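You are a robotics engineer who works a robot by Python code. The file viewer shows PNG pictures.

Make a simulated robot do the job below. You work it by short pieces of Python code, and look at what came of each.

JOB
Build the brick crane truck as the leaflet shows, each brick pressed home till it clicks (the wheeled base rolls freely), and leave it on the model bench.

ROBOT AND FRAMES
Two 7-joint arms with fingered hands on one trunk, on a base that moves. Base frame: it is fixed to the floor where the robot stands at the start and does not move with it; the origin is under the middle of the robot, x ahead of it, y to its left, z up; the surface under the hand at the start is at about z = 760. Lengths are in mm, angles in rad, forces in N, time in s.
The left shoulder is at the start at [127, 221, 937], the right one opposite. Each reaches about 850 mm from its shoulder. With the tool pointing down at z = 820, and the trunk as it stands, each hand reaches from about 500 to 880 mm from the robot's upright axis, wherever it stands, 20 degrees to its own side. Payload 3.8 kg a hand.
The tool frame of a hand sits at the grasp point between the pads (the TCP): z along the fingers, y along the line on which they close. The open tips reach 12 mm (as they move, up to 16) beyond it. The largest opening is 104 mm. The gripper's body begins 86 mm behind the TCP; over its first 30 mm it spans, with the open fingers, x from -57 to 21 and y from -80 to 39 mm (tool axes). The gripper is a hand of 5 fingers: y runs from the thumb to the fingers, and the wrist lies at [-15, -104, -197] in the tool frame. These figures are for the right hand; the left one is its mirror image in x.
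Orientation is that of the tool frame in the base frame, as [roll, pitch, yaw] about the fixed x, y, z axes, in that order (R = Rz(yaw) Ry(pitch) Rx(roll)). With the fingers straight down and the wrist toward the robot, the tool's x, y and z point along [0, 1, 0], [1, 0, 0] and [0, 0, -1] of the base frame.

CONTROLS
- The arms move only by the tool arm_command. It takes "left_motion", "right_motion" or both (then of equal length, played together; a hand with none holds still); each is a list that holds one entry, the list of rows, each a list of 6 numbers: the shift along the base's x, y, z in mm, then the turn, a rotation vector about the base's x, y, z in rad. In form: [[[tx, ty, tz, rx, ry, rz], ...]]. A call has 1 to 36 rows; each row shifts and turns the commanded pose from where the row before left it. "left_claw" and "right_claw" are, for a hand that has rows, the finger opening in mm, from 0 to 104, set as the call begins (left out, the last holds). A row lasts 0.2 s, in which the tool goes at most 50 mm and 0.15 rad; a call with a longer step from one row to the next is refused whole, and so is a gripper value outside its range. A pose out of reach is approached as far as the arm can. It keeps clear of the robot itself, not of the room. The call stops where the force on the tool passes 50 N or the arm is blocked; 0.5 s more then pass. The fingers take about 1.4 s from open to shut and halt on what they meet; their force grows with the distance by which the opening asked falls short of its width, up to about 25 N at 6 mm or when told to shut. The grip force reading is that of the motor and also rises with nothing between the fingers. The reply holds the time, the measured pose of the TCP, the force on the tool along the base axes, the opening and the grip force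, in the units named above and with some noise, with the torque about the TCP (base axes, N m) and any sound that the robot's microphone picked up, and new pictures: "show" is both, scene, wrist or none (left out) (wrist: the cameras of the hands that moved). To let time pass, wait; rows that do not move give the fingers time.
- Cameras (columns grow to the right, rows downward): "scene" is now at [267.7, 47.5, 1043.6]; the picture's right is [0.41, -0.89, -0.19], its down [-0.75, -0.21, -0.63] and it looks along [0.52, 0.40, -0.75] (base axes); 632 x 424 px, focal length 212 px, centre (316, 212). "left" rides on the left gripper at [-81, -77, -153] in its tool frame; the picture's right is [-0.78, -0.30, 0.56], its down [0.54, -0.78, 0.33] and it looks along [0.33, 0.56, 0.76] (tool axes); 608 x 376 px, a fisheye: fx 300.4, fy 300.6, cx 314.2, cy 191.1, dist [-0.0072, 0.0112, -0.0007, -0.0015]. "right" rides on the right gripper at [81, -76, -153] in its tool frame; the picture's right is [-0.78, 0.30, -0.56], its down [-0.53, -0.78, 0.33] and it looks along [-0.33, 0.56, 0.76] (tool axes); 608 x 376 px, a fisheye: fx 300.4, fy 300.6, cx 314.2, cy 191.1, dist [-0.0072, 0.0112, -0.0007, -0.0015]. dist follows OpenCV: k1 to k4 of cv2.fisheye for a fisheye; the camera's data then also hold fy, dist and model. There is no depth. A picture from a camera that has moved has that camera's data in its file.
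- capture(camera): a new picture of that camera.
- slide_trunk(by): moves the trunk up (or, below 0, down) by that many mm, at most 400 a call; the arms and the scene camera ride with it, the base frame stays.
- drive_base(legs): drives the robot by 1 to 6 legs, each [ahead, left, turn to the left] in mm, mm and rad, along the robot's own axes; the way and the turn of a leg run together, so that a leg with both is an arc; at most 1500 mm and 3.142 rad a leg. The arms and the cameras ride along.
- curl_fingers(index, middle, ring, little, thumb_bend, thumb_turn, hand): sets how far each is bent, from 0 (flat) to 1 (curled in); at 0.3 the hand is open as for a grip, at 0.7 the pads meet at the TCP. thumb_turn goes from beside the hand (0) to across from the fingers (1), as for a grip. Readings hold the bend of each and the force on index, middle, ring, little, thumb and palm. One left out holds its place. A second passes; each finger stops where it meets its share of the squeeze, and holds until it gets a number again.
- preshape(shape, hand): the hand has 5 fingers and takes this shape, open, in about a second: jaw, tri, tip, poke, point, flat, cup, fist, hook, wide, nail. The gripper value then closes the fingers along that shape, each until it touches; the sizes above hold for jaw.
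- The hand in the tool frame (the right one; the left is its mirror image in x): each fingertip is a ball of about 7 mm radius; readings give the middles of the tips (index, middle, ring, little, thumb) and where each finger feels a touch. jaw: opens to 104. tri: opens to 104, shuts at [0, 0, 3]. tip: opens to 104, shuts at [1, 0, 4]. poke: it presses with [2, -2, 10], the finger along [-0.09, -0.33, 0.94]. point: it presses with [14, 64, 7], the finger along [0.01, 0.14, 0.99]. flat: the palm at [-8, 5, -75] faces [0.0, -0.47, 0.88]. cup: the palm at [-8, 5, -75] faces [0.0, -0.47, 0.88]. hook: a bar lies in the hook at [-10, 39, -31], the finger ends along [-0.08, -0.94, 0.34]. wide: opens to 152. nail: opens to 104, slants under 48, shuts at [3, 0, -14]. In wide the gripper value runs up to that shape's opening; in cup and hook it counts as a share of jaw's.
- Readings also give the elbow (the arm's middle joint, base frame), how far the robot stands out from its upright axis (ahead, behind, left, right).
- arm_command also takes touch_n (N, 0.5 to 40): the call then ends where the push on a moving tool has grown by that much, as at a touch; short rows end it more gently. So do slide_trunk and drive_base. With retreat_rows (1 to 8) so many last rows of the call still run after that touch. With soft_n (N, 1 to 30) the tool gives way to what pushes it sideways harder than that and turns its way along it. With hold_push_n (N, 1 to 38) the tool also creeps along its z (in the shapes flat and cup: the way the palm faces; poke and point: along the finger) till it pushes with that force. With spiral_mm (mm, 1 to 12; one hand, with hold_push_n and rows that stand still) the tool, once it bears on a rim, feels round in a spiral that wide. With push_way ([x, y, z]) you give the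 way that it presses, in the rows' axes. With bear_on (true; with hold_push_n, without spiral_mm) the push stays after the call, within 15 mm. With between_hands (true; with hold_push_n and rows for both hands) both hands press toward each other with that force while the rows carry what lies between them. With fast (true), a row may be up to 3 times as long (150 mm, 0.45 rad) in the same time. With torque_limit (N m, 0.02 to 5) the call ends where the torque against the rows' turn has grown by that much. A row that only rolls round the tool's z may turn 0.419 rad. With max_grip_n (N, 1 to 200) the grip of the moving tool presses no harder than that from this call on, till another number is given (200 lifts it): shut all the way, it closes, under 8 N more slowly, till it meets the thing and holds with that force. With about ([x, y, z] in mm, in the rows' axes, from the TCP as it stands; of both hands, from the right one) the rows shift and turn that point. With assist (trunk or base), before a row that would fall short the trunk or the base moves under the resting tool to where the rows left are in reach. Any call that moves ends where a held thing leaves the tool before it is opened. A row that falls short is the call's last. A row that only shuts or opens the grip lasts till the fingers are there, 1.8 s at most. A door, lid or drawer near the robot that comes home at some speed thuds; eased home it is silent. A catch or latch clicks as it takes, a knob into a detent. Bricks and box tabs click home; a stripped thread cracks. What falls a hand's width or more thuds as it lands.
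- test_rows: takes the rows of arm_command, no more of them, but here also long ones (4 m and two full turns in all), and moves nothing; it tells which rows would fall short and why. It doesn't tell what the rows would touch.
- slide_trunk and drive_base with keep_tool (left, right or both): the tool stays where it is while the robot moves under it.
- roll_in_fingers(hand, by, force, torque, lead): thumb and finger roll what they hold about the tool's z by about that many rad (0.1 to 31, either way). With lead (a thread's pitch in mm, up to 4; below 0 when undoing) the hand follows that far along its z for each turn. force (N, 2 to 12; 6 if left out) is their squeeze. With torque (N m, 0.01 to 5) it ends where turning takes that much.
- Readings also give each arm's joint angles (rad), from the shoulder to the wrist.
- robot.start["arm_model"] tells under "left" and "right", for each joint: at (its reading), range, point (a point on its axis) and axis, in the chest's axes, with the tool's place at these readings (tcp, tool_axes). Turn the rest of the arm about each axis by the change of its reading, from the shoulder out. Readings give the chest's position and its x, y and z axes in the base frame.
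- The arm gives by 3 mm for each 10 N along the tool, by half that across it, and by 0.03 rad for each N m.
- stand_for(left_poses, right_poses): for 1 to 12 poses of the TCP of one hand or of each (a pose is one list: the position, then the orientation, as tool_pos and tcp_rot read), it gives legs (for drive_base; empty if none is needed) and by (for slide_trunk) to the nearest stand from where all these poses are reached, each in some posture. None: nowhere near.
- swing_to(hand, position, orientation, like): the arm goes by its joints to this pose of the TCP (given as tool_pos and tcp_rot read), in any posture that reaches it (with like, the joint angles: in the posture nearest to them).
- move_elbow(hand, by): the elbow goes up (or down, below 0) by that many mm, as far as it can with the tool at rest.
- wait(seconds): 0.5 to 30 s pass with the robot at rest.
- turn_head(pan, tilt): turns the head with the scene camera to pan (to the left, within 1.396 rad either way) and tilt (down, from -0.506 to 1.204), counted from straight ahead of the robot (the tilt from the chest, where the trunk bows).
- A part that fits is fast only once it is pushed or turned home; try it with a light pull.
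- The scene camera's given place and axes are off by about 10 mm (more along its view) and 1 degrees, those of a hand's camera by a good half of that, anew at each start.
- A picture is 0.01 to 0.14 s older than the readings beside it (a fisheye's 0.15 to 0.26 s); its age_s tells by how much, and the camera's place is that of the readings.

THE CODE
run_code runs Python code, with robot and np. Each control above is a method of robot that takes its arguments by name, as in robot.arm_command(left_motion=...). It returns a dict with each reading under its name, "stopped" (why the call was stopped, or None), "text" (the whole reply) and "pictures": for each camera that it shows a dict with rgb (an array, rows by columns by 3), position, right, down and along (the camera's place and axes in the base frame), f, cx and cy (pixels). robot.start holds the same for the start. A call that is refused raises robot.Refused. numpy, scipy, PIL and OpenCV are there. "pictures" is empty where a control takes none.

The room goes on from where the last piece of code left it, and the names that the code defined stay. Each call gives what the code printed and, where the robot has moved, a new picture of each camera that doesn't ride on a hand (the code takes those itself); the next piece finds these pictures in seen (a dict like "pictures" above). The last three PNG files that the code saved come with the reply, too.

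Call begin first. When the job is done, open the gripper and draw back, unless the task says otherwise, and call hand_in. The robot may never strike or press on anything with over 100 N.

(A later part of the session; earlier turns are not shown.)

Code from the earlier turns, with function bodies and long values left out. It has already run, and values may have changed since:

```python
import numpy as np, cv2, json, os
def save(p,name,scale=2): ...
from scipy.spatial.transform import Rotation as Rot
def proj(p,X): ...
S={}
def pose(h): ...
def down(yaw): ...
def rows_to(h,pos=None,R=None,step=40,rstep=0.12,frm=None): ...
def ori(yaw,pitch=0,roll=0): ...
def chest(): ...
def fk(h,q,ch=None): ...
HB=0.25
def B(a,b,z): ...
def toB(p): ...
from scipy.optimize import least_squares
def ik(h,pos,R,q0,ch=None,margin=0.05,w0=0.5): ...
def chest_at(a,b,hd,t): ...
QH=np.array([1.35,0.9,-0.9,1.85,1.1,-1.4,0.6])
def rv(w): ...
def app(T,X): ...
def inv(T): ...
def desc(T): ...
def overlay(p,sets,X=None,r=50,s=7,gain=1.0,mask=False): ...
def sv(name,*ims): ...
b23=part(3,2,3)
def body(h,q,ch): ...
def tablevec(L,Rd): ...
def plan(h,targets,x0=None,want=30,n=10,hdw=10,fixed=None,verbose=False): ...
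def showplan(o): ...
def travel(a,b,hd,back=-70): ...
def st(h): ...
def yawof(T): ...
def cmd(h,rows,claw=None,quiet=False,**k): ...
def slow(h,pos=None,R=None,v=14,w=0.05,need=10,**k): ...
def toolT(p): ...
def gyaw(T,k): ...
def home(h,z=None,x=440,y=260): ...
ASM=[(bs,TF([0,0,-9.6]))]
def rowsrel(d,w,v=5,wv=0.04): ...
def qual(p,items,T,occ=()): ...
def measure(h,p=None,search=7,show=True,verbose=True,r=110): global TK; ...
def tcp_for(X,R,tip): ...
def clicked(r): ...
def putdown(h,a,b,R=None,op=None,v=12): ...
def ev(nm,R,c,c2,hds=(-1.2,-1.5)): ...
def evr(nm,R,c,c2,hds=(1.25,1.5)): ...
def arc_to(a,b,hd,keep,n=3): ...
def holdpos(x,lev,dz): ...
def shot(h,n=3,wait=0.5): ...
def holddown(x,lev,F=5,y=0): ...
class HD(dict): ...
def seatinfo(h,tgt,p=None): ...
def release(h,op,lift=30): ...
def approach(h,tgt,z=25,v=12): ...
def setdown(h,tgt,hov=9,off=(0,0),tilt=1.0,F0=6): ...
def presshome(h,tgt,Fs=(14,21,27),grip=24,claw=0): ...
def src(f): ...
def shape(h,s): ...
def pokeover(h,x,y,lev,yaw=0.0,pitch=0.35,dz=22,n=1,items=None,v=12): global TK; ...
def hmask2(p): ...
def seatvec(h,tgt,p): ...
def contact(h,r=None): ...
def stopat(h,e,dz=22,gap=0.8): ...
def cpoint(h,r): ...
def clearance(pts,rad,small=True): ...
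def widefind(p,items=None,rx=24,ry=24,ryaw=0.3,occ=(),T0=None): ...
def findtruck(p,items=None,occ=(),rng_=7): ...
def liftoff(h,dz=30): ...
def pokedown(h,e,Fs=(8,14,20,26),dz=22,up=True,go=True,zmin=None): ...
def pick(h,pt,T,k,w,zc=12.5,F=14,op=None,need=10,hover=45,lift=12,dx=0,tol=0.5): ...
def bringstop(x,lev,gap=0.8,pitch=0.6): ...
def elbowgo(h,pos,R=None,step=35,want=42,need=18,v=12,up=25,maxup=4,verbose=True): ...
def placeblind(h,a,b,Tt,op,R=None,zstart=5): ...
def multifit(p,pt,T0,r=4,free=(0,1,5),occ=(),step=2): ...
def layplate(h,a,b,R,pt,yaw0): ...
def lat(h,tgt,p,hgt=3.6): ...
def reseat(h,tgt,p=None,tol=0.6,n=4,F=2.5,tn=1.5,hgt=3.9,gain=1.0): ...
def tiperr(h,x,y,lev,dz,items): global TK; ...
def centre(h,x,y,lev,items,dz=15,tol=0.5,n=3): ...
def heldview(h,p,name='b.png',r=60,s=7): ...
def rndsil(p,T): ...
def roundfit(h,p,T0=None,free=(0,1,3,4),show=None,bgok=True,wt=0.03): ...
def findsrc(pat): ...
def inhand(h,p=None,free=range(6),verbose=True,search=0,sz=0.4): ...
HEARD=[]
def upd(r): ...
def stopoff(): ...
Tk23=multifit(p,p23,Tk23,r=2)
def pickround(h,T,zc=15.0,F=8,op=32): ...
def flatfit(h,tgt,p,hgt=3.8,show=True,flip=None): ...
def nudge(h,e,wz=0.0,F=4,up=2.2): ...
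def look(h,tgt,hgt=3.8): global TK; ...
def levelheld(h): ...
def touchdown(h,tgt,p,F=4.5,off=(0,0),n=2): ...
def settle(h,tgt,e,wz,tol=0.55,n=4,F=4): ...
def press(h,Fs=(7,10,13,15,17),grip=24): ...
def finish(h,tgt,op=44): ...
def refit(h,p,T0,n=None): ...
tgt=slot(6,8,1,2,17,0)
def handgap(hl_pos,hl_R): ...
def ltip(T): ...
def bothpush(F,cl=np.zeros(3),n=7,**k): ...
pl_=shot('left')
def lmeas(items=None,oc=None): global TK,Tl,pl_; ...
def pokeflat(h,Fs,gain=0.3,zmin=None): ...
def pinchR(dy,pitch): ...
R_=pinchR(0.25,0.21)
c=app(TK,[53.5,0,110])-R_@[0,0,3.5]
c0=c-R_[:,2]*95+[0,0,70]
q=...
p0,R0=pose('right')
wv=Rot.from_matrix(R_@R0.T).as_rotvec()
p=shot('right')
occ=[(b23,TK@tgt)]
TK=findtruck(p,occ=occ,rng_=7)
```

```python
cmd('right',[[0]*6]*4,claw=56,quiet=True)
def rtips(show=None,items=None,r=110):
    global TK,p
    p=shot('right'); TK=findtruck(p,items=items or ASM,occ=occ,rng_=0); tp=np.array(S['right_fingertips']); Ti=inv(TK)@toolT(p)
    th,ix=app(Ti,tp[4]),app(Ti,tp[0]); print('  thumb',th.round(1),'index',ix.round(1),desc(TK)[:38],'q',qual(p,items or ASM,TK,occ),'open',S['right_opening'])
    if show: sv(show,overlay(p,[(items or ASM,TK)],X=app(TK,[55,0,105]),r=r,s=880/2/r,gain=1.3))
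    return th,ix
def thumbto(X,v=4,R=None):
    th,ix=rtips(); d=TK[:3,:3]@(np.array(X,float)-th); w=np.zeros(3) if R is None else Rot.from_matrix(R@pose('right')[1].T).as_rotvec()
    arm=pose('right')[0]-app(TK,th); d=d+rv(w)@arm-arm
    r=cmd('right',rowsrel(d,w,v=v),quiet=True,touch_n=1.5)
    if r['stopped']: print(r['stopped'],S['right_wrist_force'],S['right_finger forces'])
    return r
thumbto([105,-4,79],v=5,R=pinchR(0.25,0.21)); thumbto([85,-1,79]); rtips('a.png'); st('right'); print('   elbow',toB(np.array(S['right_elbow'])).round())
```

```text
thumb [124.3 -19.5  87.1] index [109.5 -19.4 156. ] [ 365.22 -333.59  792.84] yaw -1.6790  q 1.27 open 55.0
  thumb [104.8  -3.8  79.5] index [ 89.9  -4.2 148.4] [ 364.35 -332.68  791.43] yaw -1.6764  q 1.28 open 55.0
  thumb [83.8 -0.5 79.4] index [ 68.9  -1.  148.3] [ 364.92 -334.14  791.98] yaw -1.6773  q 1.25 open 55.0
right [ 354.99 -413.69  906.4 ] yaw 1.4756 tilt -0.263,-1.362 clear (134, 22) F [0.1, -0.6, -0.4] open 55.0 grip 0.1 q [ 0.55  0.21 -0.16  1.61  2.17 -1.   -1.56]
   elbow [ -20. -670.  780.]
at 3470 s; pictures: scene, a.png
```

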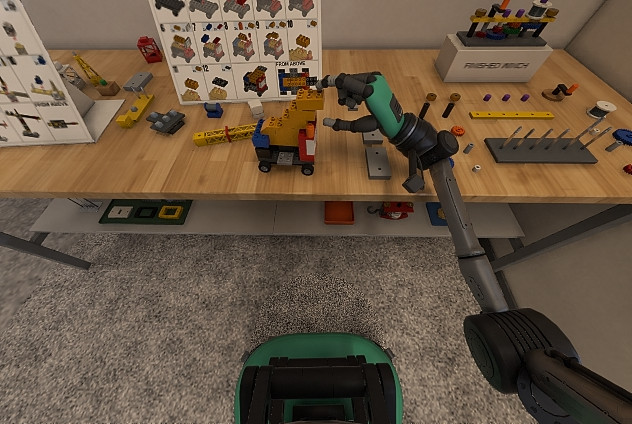

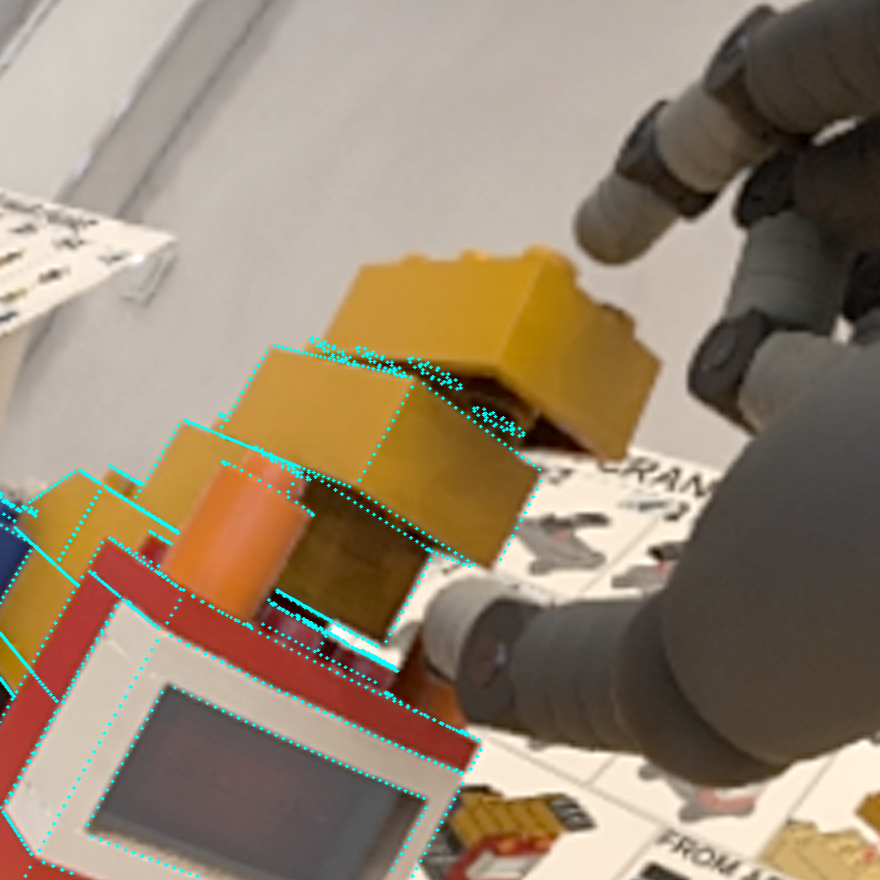

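```python
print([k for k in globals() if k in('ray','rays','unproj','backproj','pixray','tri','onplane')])
def pix2tool(p,uv,xplane):
    tT=toolT(p); s=least_squares(lambda y:proj(p,app(tT,[xplane,y[0],y[1]]))-uv,[0,-20.]); return np.r_[xplane,s.x].round(1)
c_=proj(p,app(TK,[55,0,105])); f=lambda u,v:c_+(np.array([u,v])-440)/4
for nm,uv,x in (('mid knuckle cap',(718,365),-2),('mid knuckle front',(688,380),-9),('mid prox joint cap',(765,195),-1),('index tip',(612,225),0),('index j1 cap',(645,140),7),('index j2 cap',(735,50),8),('thumb tip',(462,615),0),('thumb joint cap',(492,660),8)):
    X=pix2tool(p,f(*uv),x); print(nm,X,app(inv(TK)@toolT(p),X).round(1))
print(S['right_fingertips'],S['right_bend'])
```

```text
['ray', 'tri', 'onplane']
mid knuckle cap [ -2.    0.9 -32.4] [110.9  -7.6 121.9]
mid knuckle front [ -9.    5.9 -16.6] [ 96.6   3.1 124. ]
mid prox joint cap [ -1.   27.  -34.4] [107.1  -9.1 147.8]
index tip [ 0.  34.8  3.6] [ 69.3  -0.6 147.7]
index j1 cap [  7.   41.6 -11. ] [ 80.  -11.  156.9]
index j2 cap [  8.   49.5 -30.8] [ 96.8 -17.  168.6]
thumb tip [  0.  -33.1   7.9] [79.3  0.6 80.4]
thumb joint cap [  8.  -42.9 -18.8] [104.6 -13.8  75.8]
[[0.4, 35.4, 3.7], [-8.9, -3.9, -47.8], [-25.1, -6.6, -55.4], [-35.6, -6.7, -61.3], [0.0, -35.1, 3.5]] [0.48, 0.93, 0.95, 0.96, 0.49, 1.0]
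at 3470 s; pictures: none, as the robot has not moved
```

```python
cmd('right',rowsrel(TK[:3,:3]@np.array([25,0,8.]),np.zeros(3),v=5),quiet=True)
shape('right','jaw'); cmd('right',[[0]*6]*5,claw=58,quiet=True); print(S['right_fingertips'])
def rtips(show=None,items=None,r=110):
    global TK,p
    p=shot('right'); TK=findtruck(p,items=items or ASM,occ=occ,rng_=0); tp=np.array(S['right_fingertips']); Ti=inv(TK)@toolT(p); X=app(Ti,tp)
    print('  thumb',X[4].round(1),'index',X[0].round(1),'middle',X[1].round(1),'ring',X[2].round(0),desc(TK)[:38],'q',qual(p,items or ASM,TK,occ),'open',S['right_opening'])
    if show: sv(show,overlay(p,[(items or ASM,TK)],X=app(TK,[55,0,105]),r=r,s=880/2/r,gain=1.3))
    return X[4],(X[0]+X[1])/2
thumbto([88,-2,79],R=pinchR(0.12,0.19)); rtips('a.png'); st('right'); print('   elbow',toB(np.array(S['right_elbow'])).round())
```

```text
[[5.9, 35.7, 3.9], [-11.3, 35.4, 3.4], [-27.8, 36.3, 1.0], [-42.8, 38.7, -11.8], [0.6, -36.4, 3.1]]
  thumb [109.8  -0.8  85.9] index [ 92.8  -6.  155.9] middle [ 97.4  10.5 156.7] ring [103.  26. 159.] [ 365.18 -333.03  793.04] yaw -1.6833  q 1.32 open 57.3
  thumb [88.4 -3.  78.5] index [ 72.9  -8.3 148.9] middle [ 75.5   8.7 149.1] ring [ 80.  25. 151.] [ 365.34 -333.43  792.49] yaw -1.6785  q 1.28 open 57.3
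right [ 353.15 -417.24  907.5 ] yaw 1.4728 tilt -0.134,-1.375 clear (118, 22) F [-0.1, 0.2, -0.9] open 57.3 grip 0.2 q [ 0.63  0.21 -0.16  1.5   2.22 -1.14 -1.52]
   elbow [  -2. -669.  791.]
at 3479 s; pictures: scene, a.png
```

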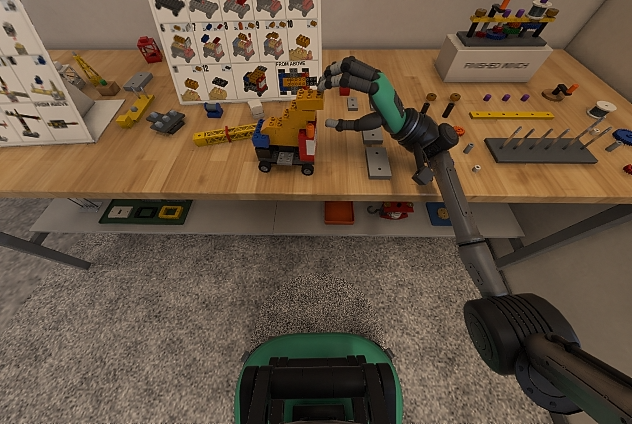

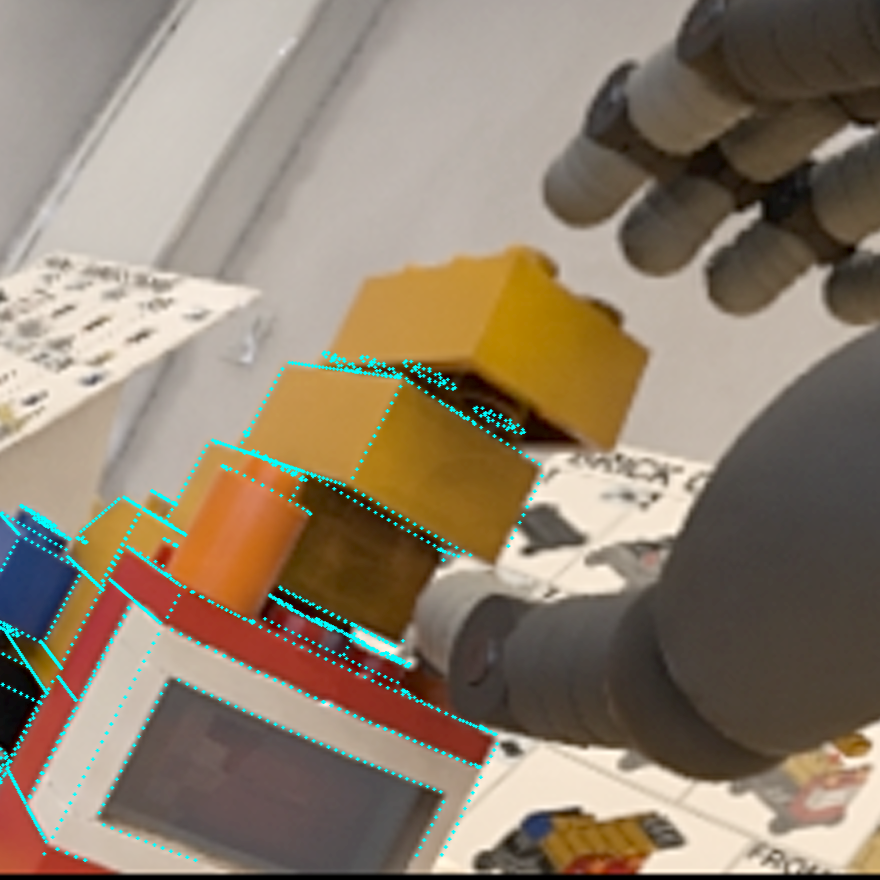

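```python
r=thumbto([72,-3,79.5],v=3)
if not r['stopped']: r=thumbto([59,-3,79.5],v=2)
rtips('a.png',r=90); print(S['right_finger forces'],S['right_wrist_force']); st('right')
```

```text
thumb [88.5 -3.  78.3] index [ 73.   -8.3 148.7] middle [ 75.6   8.7 149. ] ring [ 80.  25. 151.] [ 365.33 -333.37  792.58] yaw -1.6782  q 1.3 open 57.3
  thumb [72.2 -2.3 80. ] index [ 56.7  -7.6 150.4] middle [ 59.4   9.4 150.6] ring [ 64.  25. 152.] [ 365.99 -332.49  792.22] yaw -1.6774  q 1.27 open 57.3
  thumb [58.2 -1.9 78.7] index [ 42.7  -7.1 149.1] middle [ 45.4   9.9 149.4] ring [ 50.  26. 151.] [ 365.59 -333.16  792.54] yaw -1.6784  q 1.25 open 57.3
[0.1, 0.0, 0.1, 0.0, 0.0, 0.0] [-0.1, -0.9, -0.1]
right [ 358.01 -387.31  907.4 ] yaw 1.4728 tilt -0.134,-1.375 clear (145, 22) F [-0.1, -0.9, -0.1] open 57.3 grip 0.1 q [ 0.66  0.2  -0.24  1.48  2.24 -1.07 -1.56]
at 3484 s; pictures: scene, a.png
```

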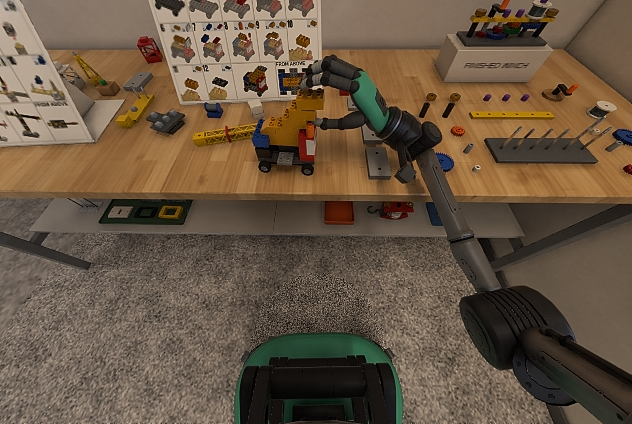

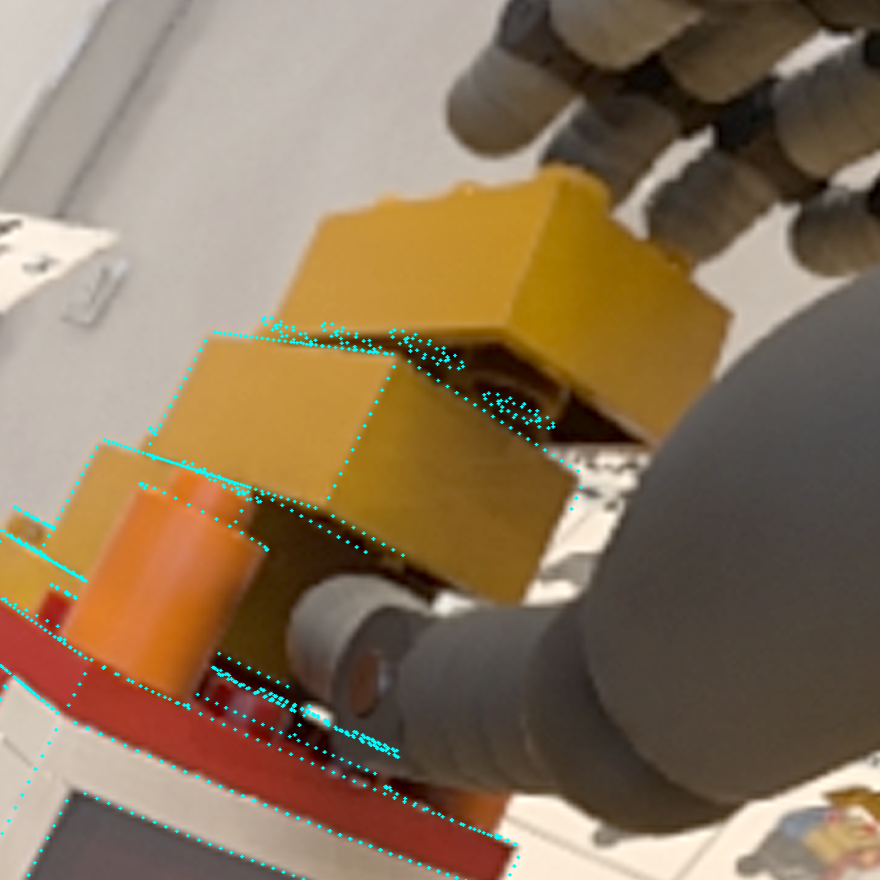

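```python
cmd('right',[[0]*6]*3,claw=51,max_grip_n=4,quiet=True)
d=TK[:3,:3]@np.array([1.2,-1.0,-2.3]); r=cmd('right',rowsrel(d,np.zeros(3),v=2),touch_n=1.5,quiet=True); print(r['stopped'])
rtips()
r=cmd('right',[[0]*6]*7,claw=36,max_grip_n=4); print(r['right_finger forces'],r['right_mean force'])
rtips('a.png',r=90)
```

```text
None
  thumb [59.1 -3.6 79.1] index [ 45.5  -8.7 143.2] middle [ 46.8   8.3 144.6] ring [ 52.  23. 147.] [ 366.88 -333.32  792.51] yaw -1.6786  q 1.24 open 51.4
  >>> heard: pop 3490.9
['heard: pop']
t3490.9 [ 358.1 -388.6  905.6] F[0.07,0.01,-0.05] M[-0.03,0.02,0.01] open 39.4 ff[2.3,1.4,3.5] touch [[5.4,22.1,2.0],[-10.0,20.9,4.8],[-0.1,-24.3,-0.1]] 
[2.3, 1.4, 0.0, 0.0, 3.5, 0.0] [0.07, 0.01, -0.05]
  thumb [56.  -2.8 84.2] index [ 44.2  -9.2 138.8] middle [ 46.3   7.7 139.7] ring [ 52.  24. 136.] [ 366.53 -334.81  792.59] yaw -1.6795  q 1.27 open 39.9
at 3491 s; pictures: scene, a.png
```

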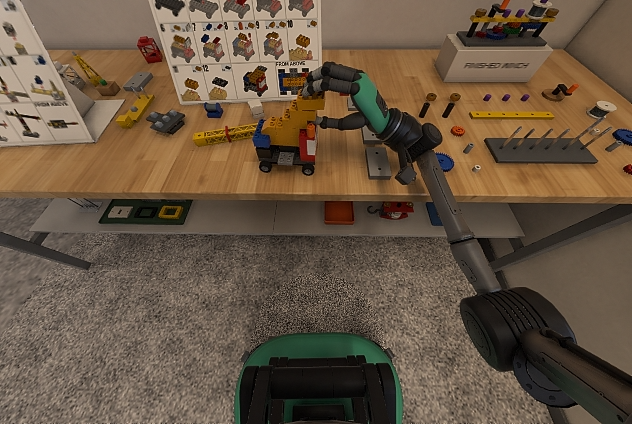

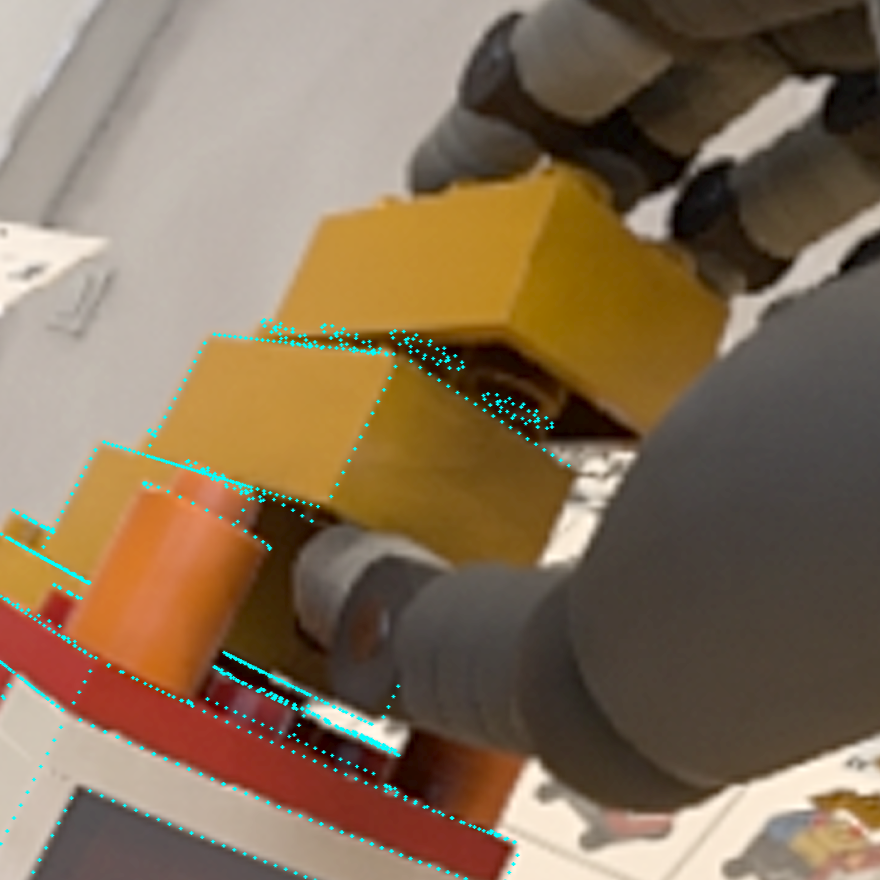

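```python
for g in (7,10,13,16,20):
    r=cmd('right',[[0]*6]*6,claw=28,max_grip_n=g); print('   ',r['right_finger forces'],r['right_mean force'])
    if 'heard' in r['text']: break
rtips('a.png',r=90)
```

```text
t3497.8 [ 358.1 -388.5  905.6] F[-0.06,0.02,-0.43] M[0.01,-0.01,0.0] open 39.4 ff[3.6,2.3,6.2] touch [[4.8,21.7,2.3],[-11.0,22.1,3.0],[0.5,-23.8,-1.2]] 
    [3.6, 2.3, 0.0, 0.0, 6.2, 0.1] [-0.06, 0.02, -0.43]
t3499.4 [ 358.1 -388.6  905.7] F[0.0,-0.02,-0.11] M[0.09,-0.01,0.01] open 37.0 ff[7.3,3.4,9.1] touch [[5.9,22.8,5.6],[-11.1,21.4,1.9],[0.0,-22.9,-1.0]] 
    [7.3, 3.4, 0.0, 0.0, 9.1, 0.0] [0.0, -0.02, -0.11]
  >>> heard: click 3500.7
['heard: click']
t3500.7 [ 358.  -388.5  905.8] F[0.05,0.4,0.07] M[0.13,0.01,0.05] open 36.8 ff[9.7,4.2,11.2] touch [[5.2,21.9,4.5],[-11.0,21.2,1.7],[-0.6,-22.0,-1.2]] 
    [9.7, 4.2, 0.0, 0.0, 11.2, 0.0] [0.05, 0.4, 0.07]
  thumb [53.  -2.8 87. ] index [ 43.   -8.3 136. ] middle [ 43.9   6.9 138. ] ring [ 50.  25. 132.] [ 366.25 -337.32  793.11] yaw -1.6863  q 1.15 open 36.8
at 3502 s; pictures: scene, a.png
```

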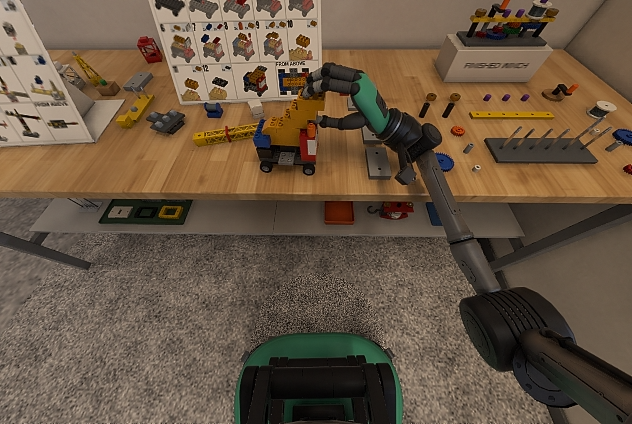

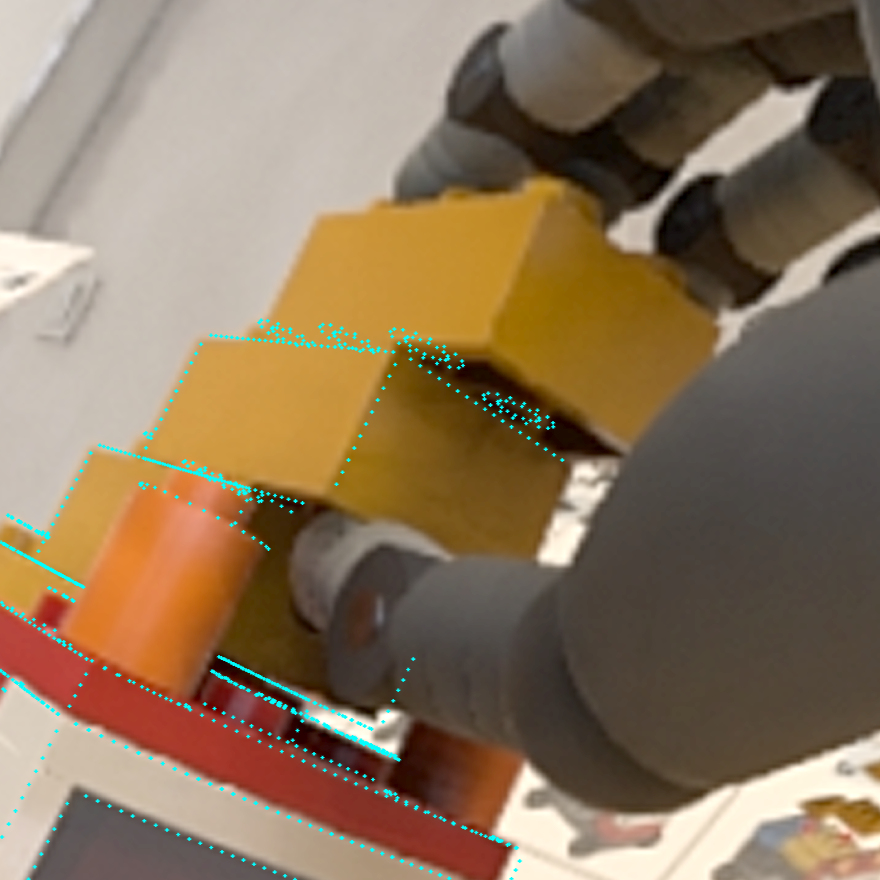

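```python
r=cmd('right',[[0]*6]*4,claw=28,max_grip_n=4)
r=cmd('right',[[0]*6]*6,claw=53,max_grip_n=4)
ASM.append((b23,tgt)); occ=[]
th,ix=rtips('b.png',r=90)
d=TK[:3,:3]@np.array([0,0,80-th[2]]); 
r=cmd('right',rowsrel(d+TK[:3,:3]@np.array([16,0,0.]),np.zeros(3),v=2.5),touch_n=1.5,quiet=True); print(r['stopped'])
r=cmd('right',rowsrel(TK[:3,:3]@np.array([40,0,0.]),np.zeros(3),v=5),touch_n=1.5,quiet=True); print(r['stopped'])
rtips('a.png',r=110)
```

```text
t3504.6 [ 358.1 -388.5  905.6] F[-0.09,0.01,-0.42] M[0.08,0.01,0.03] open 37.1 ff[4.2,2.2,4.8] touch [[5.6,21.2,7.0],[-11.3,20.9,2.0],[-0.6,-22.5,0.4]] 
t3506.8 [ 358.1 -388.6  905.7] F[0.21,-0.08,0.04] M[0.02,0.01,0.0] open 51.7 ff[0.1,0.0,0.0] touchNone 
  thumb [57.7 -1.7 77.9] index [ 42.9  -7.9 144.3] middle [ 44.7   7.4 144.6] ring [ 49.  25. 146.] [ 366.55 -335.02  792.8 ] yaw -1.6887  q 1.16 open 51.7
None
None
  thumb [113.3  -1.2  79.7] index [ 98.4  -7.3 146.2] middle [100.3   7.9 146.5] ring [105.  26. 148.] [ 364.42 -335.28  792.76] yaw -1.6826  q 1.24 open 51.7
at 3513 s; pictures: scene, b.png, a.png
```

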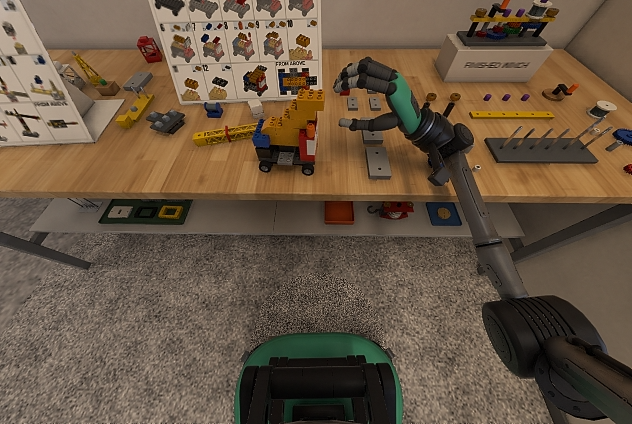

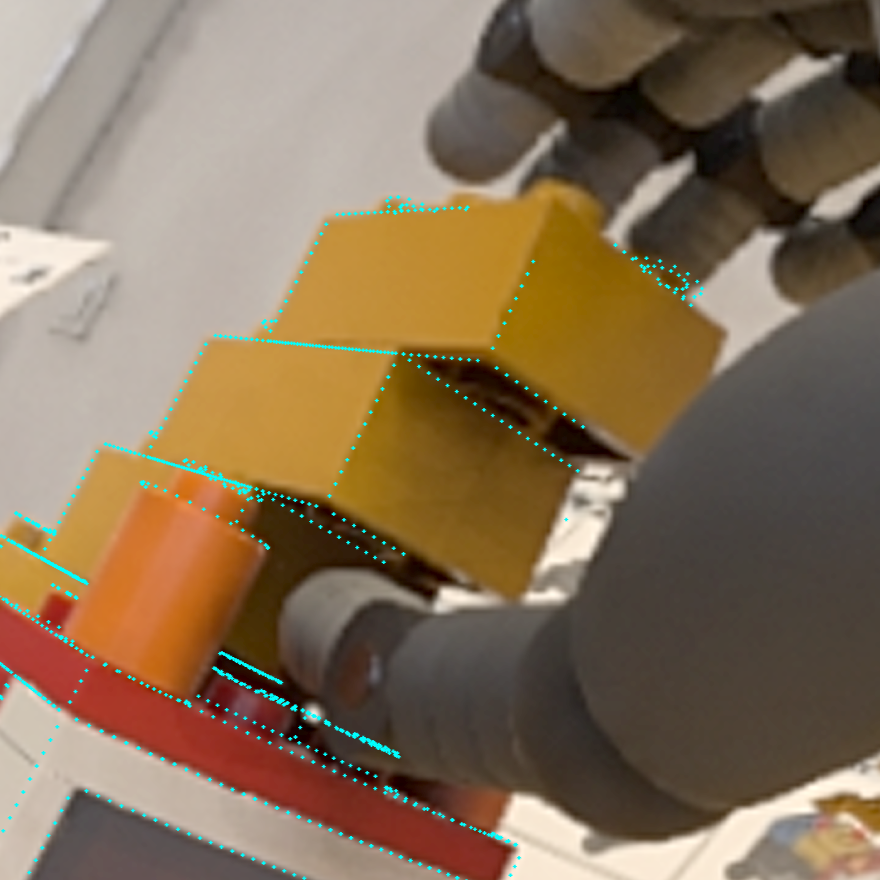

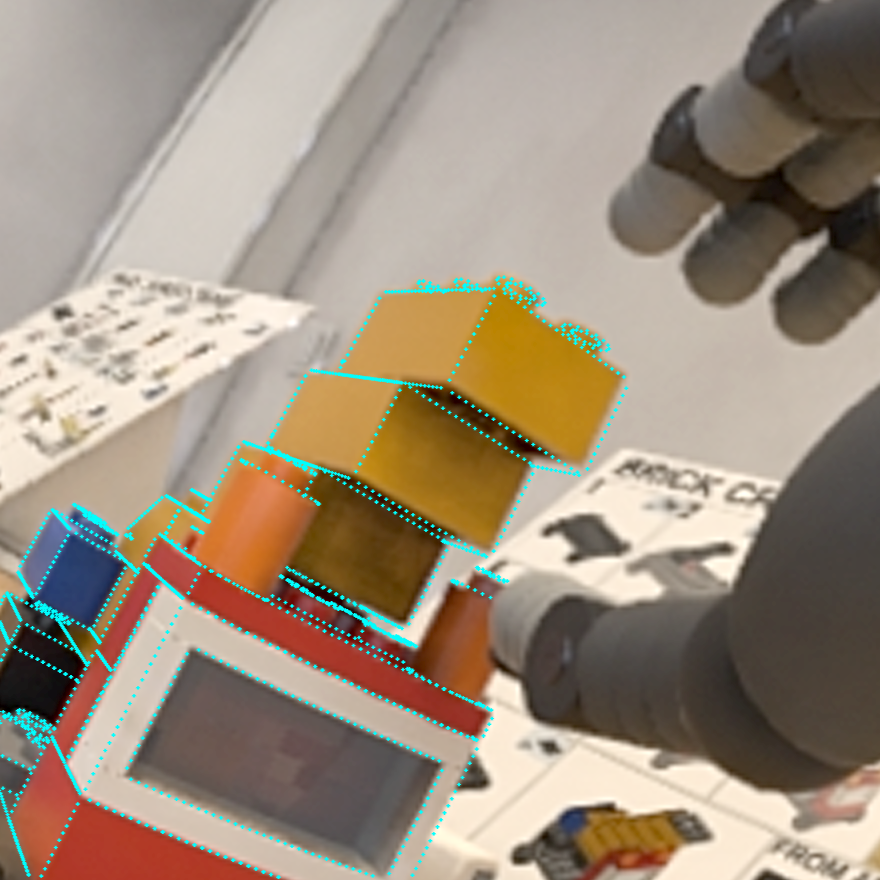

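```python
cmd('right',rowsrel(TK[:3,:3]@np.array([25,0,10.]),np.zeros(3),v=6),quiet=True)
slow('left',B(330,-200,1040),ori(HB-1.1,0.2),v=25,w=0.08)
Tl=TK.copy(); BASE=ASM; occ=[]
Rh=ori(yawof(Tl)+0.25,0.36); tip=np.array(S['left_fingertips'][0])
slow('left',app(Tl,[5,0,108.8+45])-Rh@tip,Rh,v=14); st('left')
def lcentre(X,n=3,tol=0.6):
    for it in range(n+1):
        t_=lmeas(); d=np.array(X,float)-t_
        if it==n or (np.abs(d[:2]).max()<tol and abs(d[2])<1.5): break
        r=cmd('left',rowsrel(Tl[:3,:3]@d,np.zeros(3),v=3.5),quiet=True,touch_n=2)
        if r['stopped']: print(r['stopped']); break
lcentre([23,0,108.8+17])
sv('a.png',overlay(pl_,[(ASM,Tl)],X=app(TK,[30,0,110]),r=100,s=4.5,gain=1.3))
```

```text
left [ 367.81 -342.03  946.8 ] yaw -1.4354 tilt -0.001,-0.360 clear (271, 33) F [0.0, 0.3, -0.1] open 0.0 grip 0.0 q [ 1.36  0.57 -0.7   1.5   1.76 -1.33 -0.72]
  tip [ 10.6   0.9 153.1] [ 365.59 -332.14  792.3 ] yaw -1.6869 
  tip [ 22.5  -0.1 126.4] [ 365.52 -331.8   792.18] yaw -1.6851
at 3525 s; pictures: scene, a.png
```

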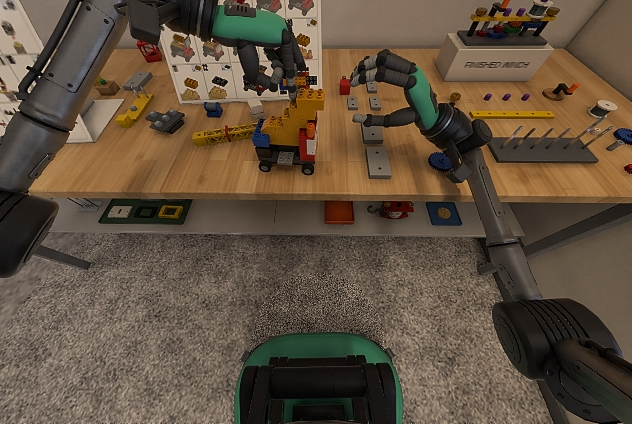

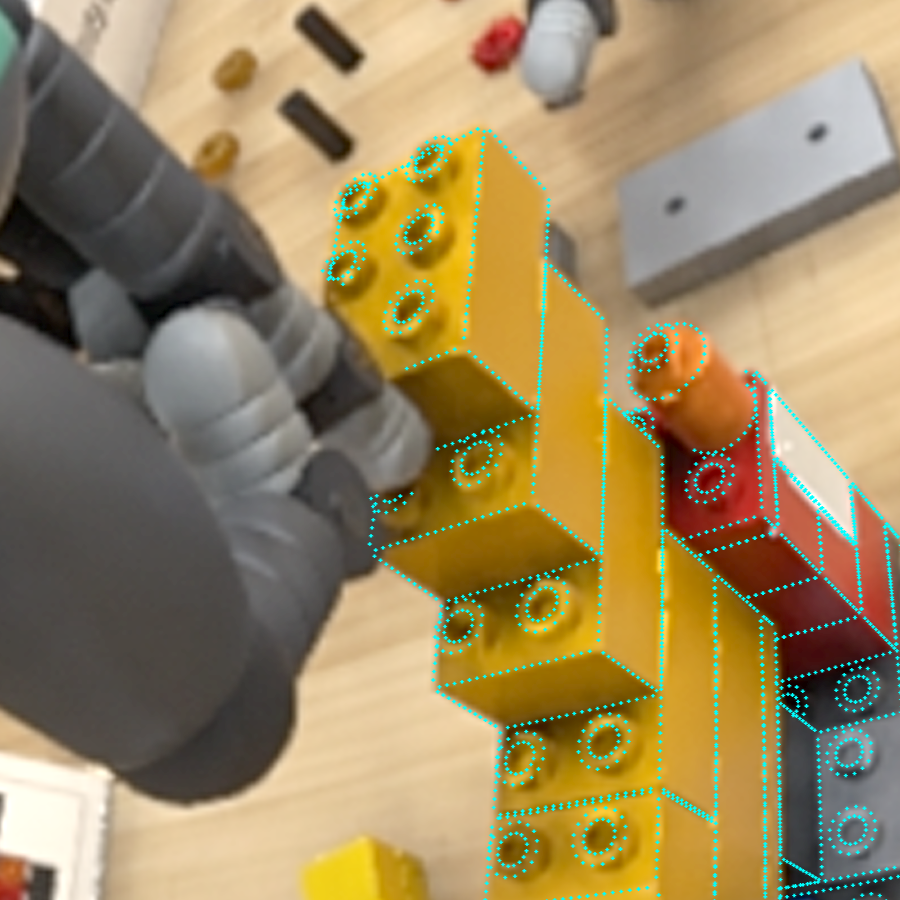

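```python
r=cmd('left',[[0,0,-0.7,0,0,0]]*12,touch_n=1.2); lmeas()
ok=pokeflat('left',(3,6,9,12,15),zmin=113); print(ok); lmeas()
sv('a.png',overlay(pl_,[(ASM,Tl)],X=app(TK,[30,0,110]),r=100,s=4.5,gain=1.3))
```

```text
t3527.7 [ 365.7 -352.6  914.5] F[0.1,0.1,0.7] M[0.03,0.01,-0.01] open 0.0 ff[0.1,0.1,0.0] touchNone TOUCHSTOP
  tip [ 23.5   1.2 118.6] [ 365.46 -332.48  792.52] yaw -1.6846 
    F [-0.1 -0.3  2.5] tip [ 22.5   0.9 118.3] contact [ 26.9   5.9 113.3] tip in tool [-1.3, 0.0, 2.6]
  >>> heard: click, pop, click 3530.8
['heard: click, pop, click']
    F [-0.2 -0.   5.3] tip [ 23.4   1.5 116.5] contact [ 27.2   5.1 113.1] tip in tool [-1.6, 0.1, 3.8]
True
  tip [ 25.4   2.  117.7] [ 365.44 -330.61  792.  ] yaw -1.6908
at 3531 s; pictures: scene, a.png
```

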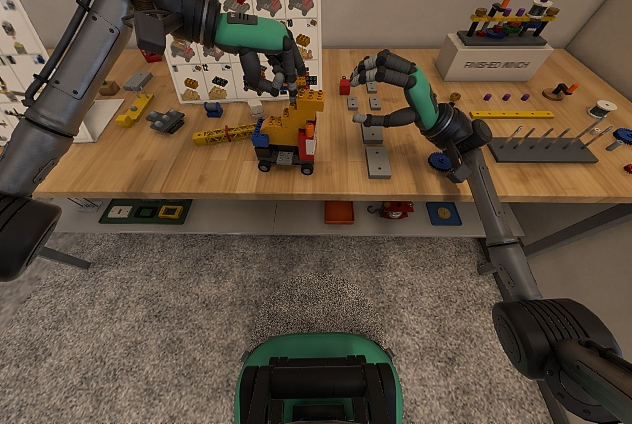

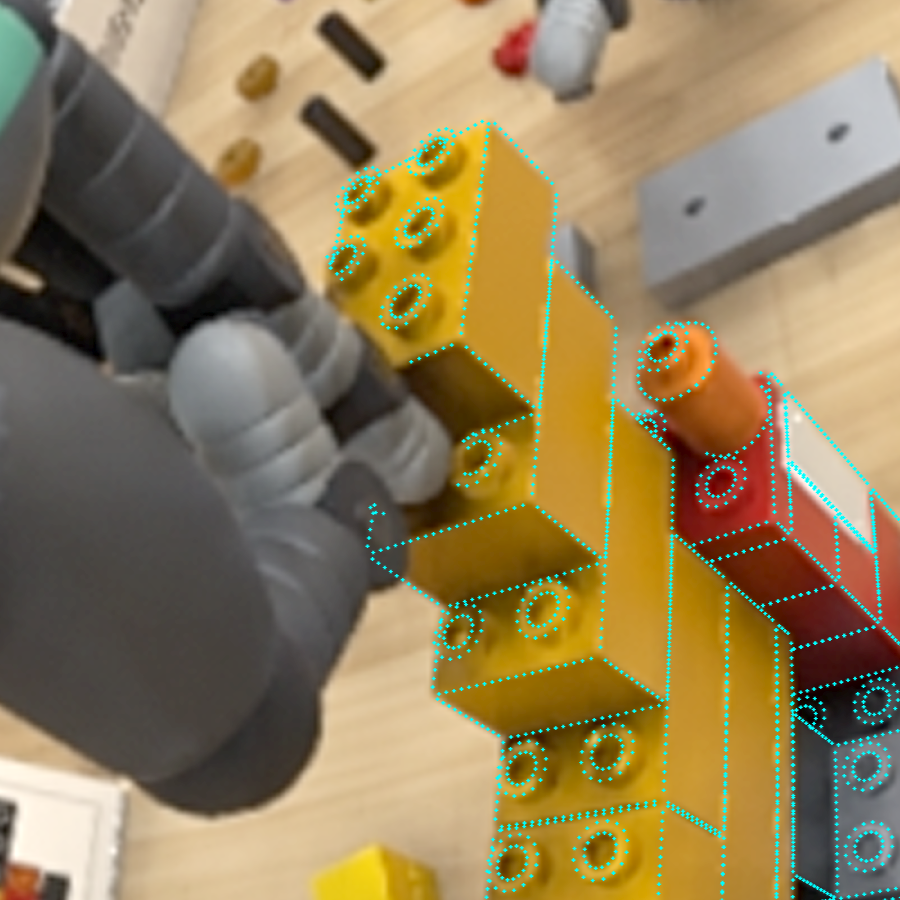

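```python
n0=len(HEARD); ok=pokeflat('left',(9,12,16),zmin=112); print(ok,HEARD[n0:])
cmd('left',[[0]*6]*5,hold_push_n=3,push_way=[0,0,-1],quiet=True)
cmd('left',[[0,0,2,0,0,0]]*4+[[0]*6],quiet=True); u=Tl[:3,:3]@np.array([-12,0,30.]); cmd('left',rowsrel(u,np.zeros(3),v=5),quiet=True); lmeas()
sv('b.png',overlay(pl_,[(ASM,Tl)],X=app(TK,[30,0,100]),r=100,s=4.5,gain=1.3))
rtips('a.png',r=100)
```

```text
F [ 0.4 -0.1  7.8] tip [ 27.5  -0.4 117.4] contact [ 31.2   5.6 112.1] tip in tool [-2.4, 2.0, 3.5]
    F [-0.6 -0.  12.1] tip [ 26.3   1.3 118.3] contact [ 29.    5.8 113.3] tip in tool [-1.9, 1.0, 3.8]
    F [ 0.5  0.  15.4] tip [ 26.    0.8 116.8] contact [ 28.8   4.4 112.3] tip in tool [-1.9, 1.0, 3.8]
False []
  tip [ 13.    0.8 153.2] [ 365.1  -331.44  792.67] yaw -1.6938 
  thumb [141.   -2.7  90.4] index [126.1  -8.8 156.8] middle [128.1   6.5 157.1] ring [133.  24. 159.] [ 365.03 -332.81  792.34] yaw -1.6797  q 1.3 open 51.7
at 3542 s; pictures: scene, b.png, a.png
```

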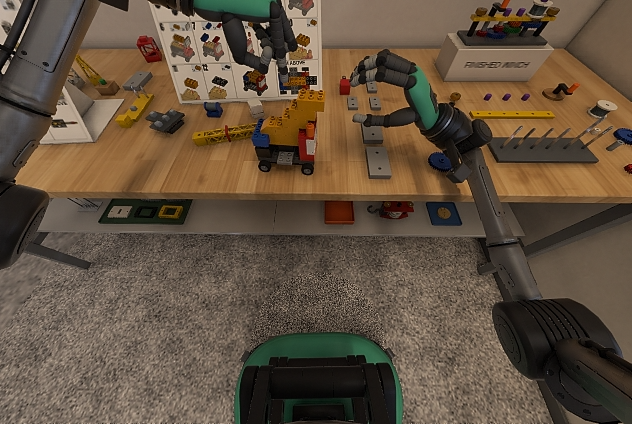

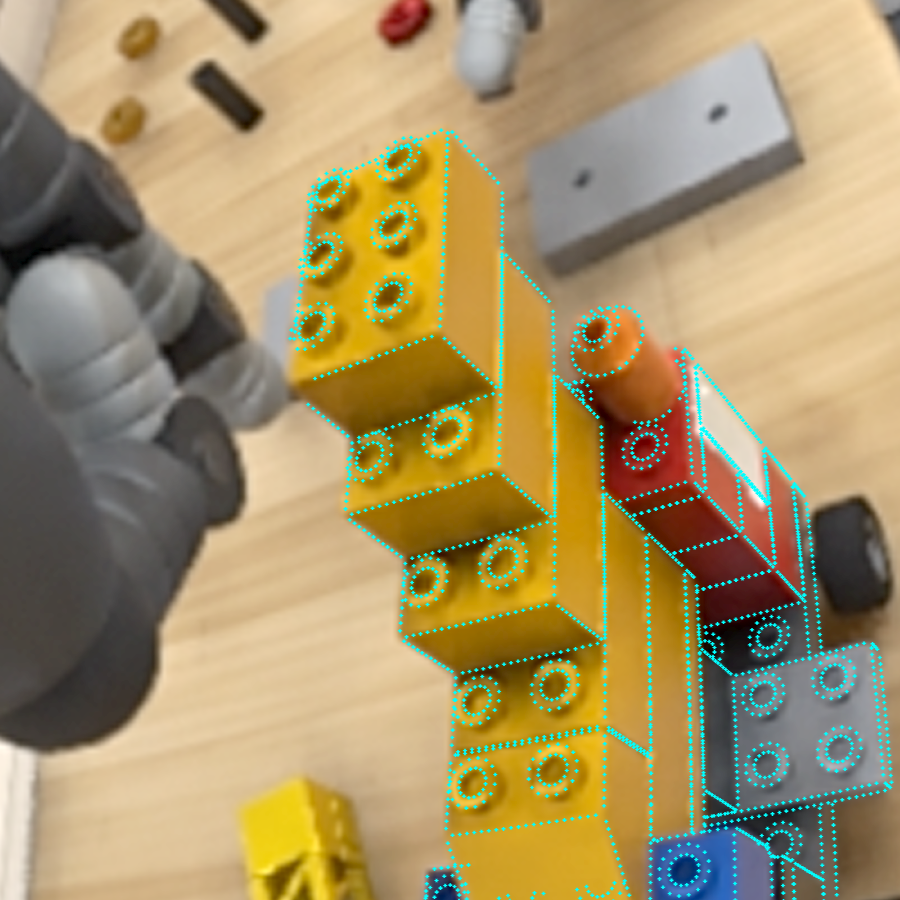

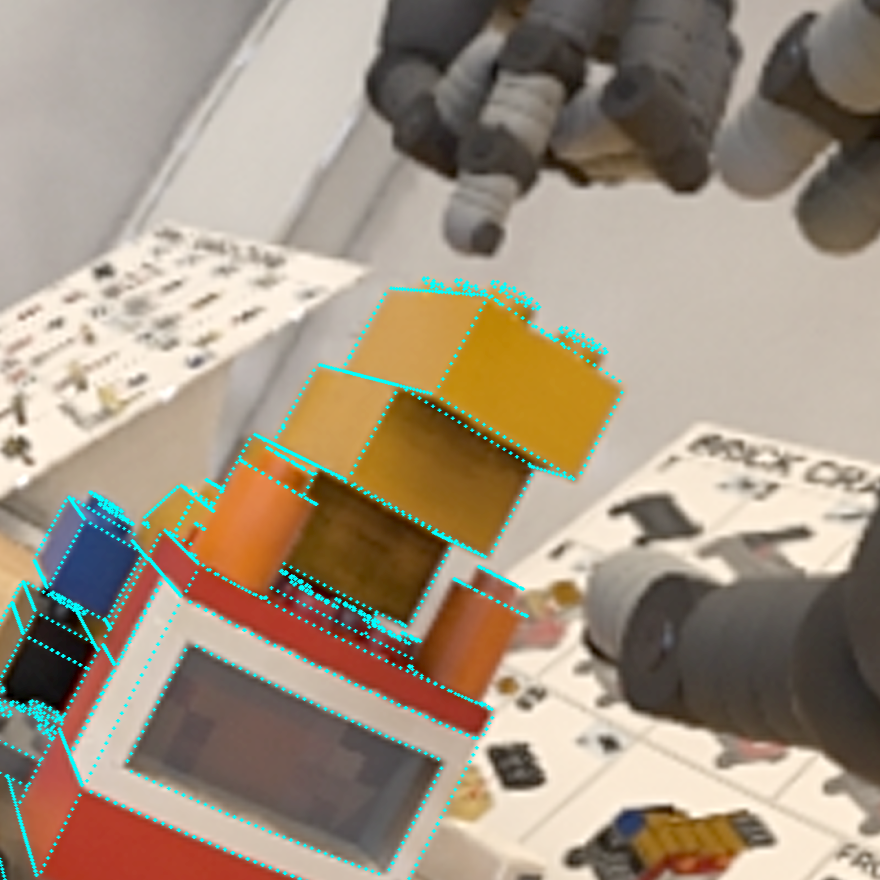

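```python
slow('left',B(345,-230,1030),ori(HB-1.2,0.25),v=16); slow('left',B(300,-120,1080),down(HB-0.7),v=22,w=0.08); home('left',z=1120,x=380,y=290)
slow('right',B(320,-520,1010),v=14); st('right')
p0,R0=pose('right'); R1=down(HB+0.3); wv=Rot.from_matrix(R1@R0.T).as_rotvec(); p1=B(260,-620,1080)
for t in (0.35,0.7,1.0):
    slow('right',p0+t*(p1-p0),rv(wv*t)@R0,v=16,w=0.08); st('right')
home('right',z=1120,x=400,y=280)
shape('right','nail'); cmd('right',[[0]*6]*3,claw=42,quiet=True)
R_=down(gyaw(Tk23,1)); print(gyaw(Tk23,1)-HB)
o=plan('right',[(np.r_[Tk23[:2,3],753],R_),(np.r_[Tk23[:2,3],860],R_),(B(350,790,850),down(HB+0.0))],n=3,hdw=5,want=50,fixed={2:0.0,3:138},x0=np.r_[-190,950,0,138,np.tile(S['right_joint angles'],3)]); showplan(o[0])
```

```text
left [ 162.92 -100.02 1119.8 ] yaw -0.3958 tilt 0.004,-0.005 clear (450, 33) F [0.1, 0.4, -0.1] open 0.0 grip 0.0 q [ 1.65  1.38 -0.4   2.1   1.84 -1.82  0.39]
right [ 319.96 -520.54 1009.9 ] yaw 1.4738 tilt -0.134,-1.375 clear (98, 22) F [0.0, -0.9, 0.4] open 51.7 grip 0.1 q [ 0.62  0.48 -0.01  1.74  2.38 -1.1  -1.25]
right [ 300.75 -554.96 1032.8 ] yaw 0.8012 tilt 0.241,-0.893 clear (226, 23) F [-0.3, -1.0, 0.0] open 51.7 grip 0.0 q [ 0.49  1.09  0.06  2.12  2.1  -0.67 -0.55]
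right [ 277.56 -588.77 1061.  ] yaw 0.5325 tilt 0.174,-0.397 clear (295, 33) F [0.5, 0.2, -1.0] open 51.8 grip 0.1 q [ 0.44  1.82  0.23  2.18  2.04 -0.69  0.15]
right [ 260.86 -620.22 1079.8 ] yaw 0.3022 tilt -0.003,-0.006 clear (304, 33) F [0.6, 0.7, 0.2] open 51.8 grip 0.1 q [ 0.36  2.26  0.38  2.03  2.18 -1.    0.35]
right [ 185.03 -671.04 1119.7 ] yaw 0.4052 tilt 0.006,-0.001 clear (342, 33) F [0.2, 0.0, 0.2] open 51.8 grip 0.1 q [ 0.78  2.09  0.16  2.06  2.28 -1.26  0.14]
1.519801617229226
  cost 21 err 0.1 clear [(119, 22), (155, 23), (169, 33)] base 255 stand [-194.99  777.36    0.    138.  ] q [ 1.37  0.39 -1.17  1.34  1.53 -1.17 -0.75]
at 3564 s; pictures: scene
```

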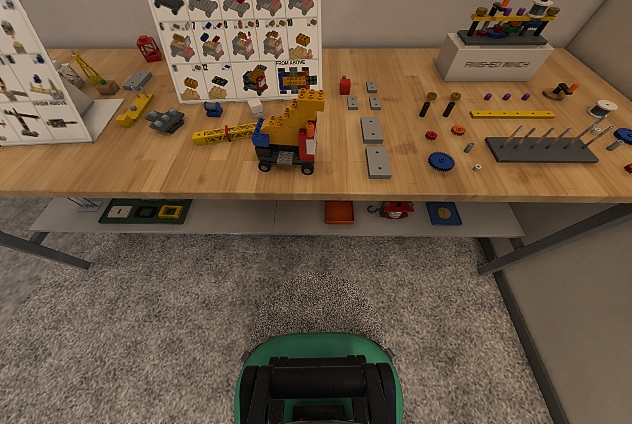

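```python
print(toB(np.array(S['right_elbow'])),QH)
qw=np.array([1.75,1.3,-0.52,2.07,1.78,-1.83,0.43]); L,Rd,pts=body('right',qw,chest()); print(toB(pts[3]),toB(fk('right',qw,chest())[0]))
home('right',z=1120,x=400,y=280); print(toB(np.array(S['right_elbow'])))
```

```text
[-176.397 -864.225 1189.5  ] [ 1.35  0.9  -0.9   1.85  1.1  -1.4   0.6 ]
[ -34.502 -890.495 1062.208] [ 186.385 -668.87  1116.229]
right [ 185.03 -671.04 1119.7 ] yaw 0.4052 tilt 0.004,0.001 clear (341, 33) F [0.0, -0.4, 0.3] open 41.8 grip 0.1 q [ 0.78  2.1   0.16  2.06  2.28 -1.26  0.14]
[-176.397 -864.225 1189.5  ]
at 3564 s; pictures: scene
```

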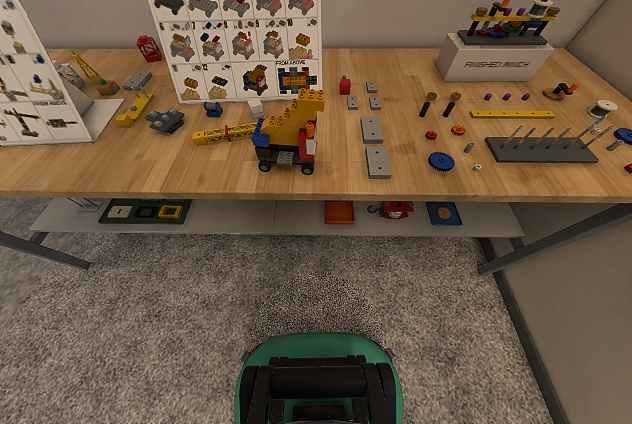

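```python
for i in range(3):
    r=upd(robot.move_elbow(hand='right',by=-45)); print(r['stopped'],toB(np.array(S['right_elbow'])).round(),S['right_joint angles'])
st('right')
```

```text
None [-139. -888. 1150.] [0.628, 1.887, 0.408, 2.063, 2.107, -1.422, 0.255]
None [ -99. -897. 1114.] [-0.009, 1.726, 1.129, 2.066, 1.962, -1.588, 0.339]
None [ -59. -896. 1082.] [-0.984, 1.756, 2.201, 2.051, 1.871, -1.744, 0.393]
right [ 184.38 -670.36 1121.  ] yaw 0.4042 tilt 0.001,-0.002 clear (343, 33) F [-0.6, 0.2, 0.0] open 41.8 grip 0.1 q [-0.98  1.76  2.2   2.05  1.87 -1.74  0.39]
at 3569 s; pictures: scene
```

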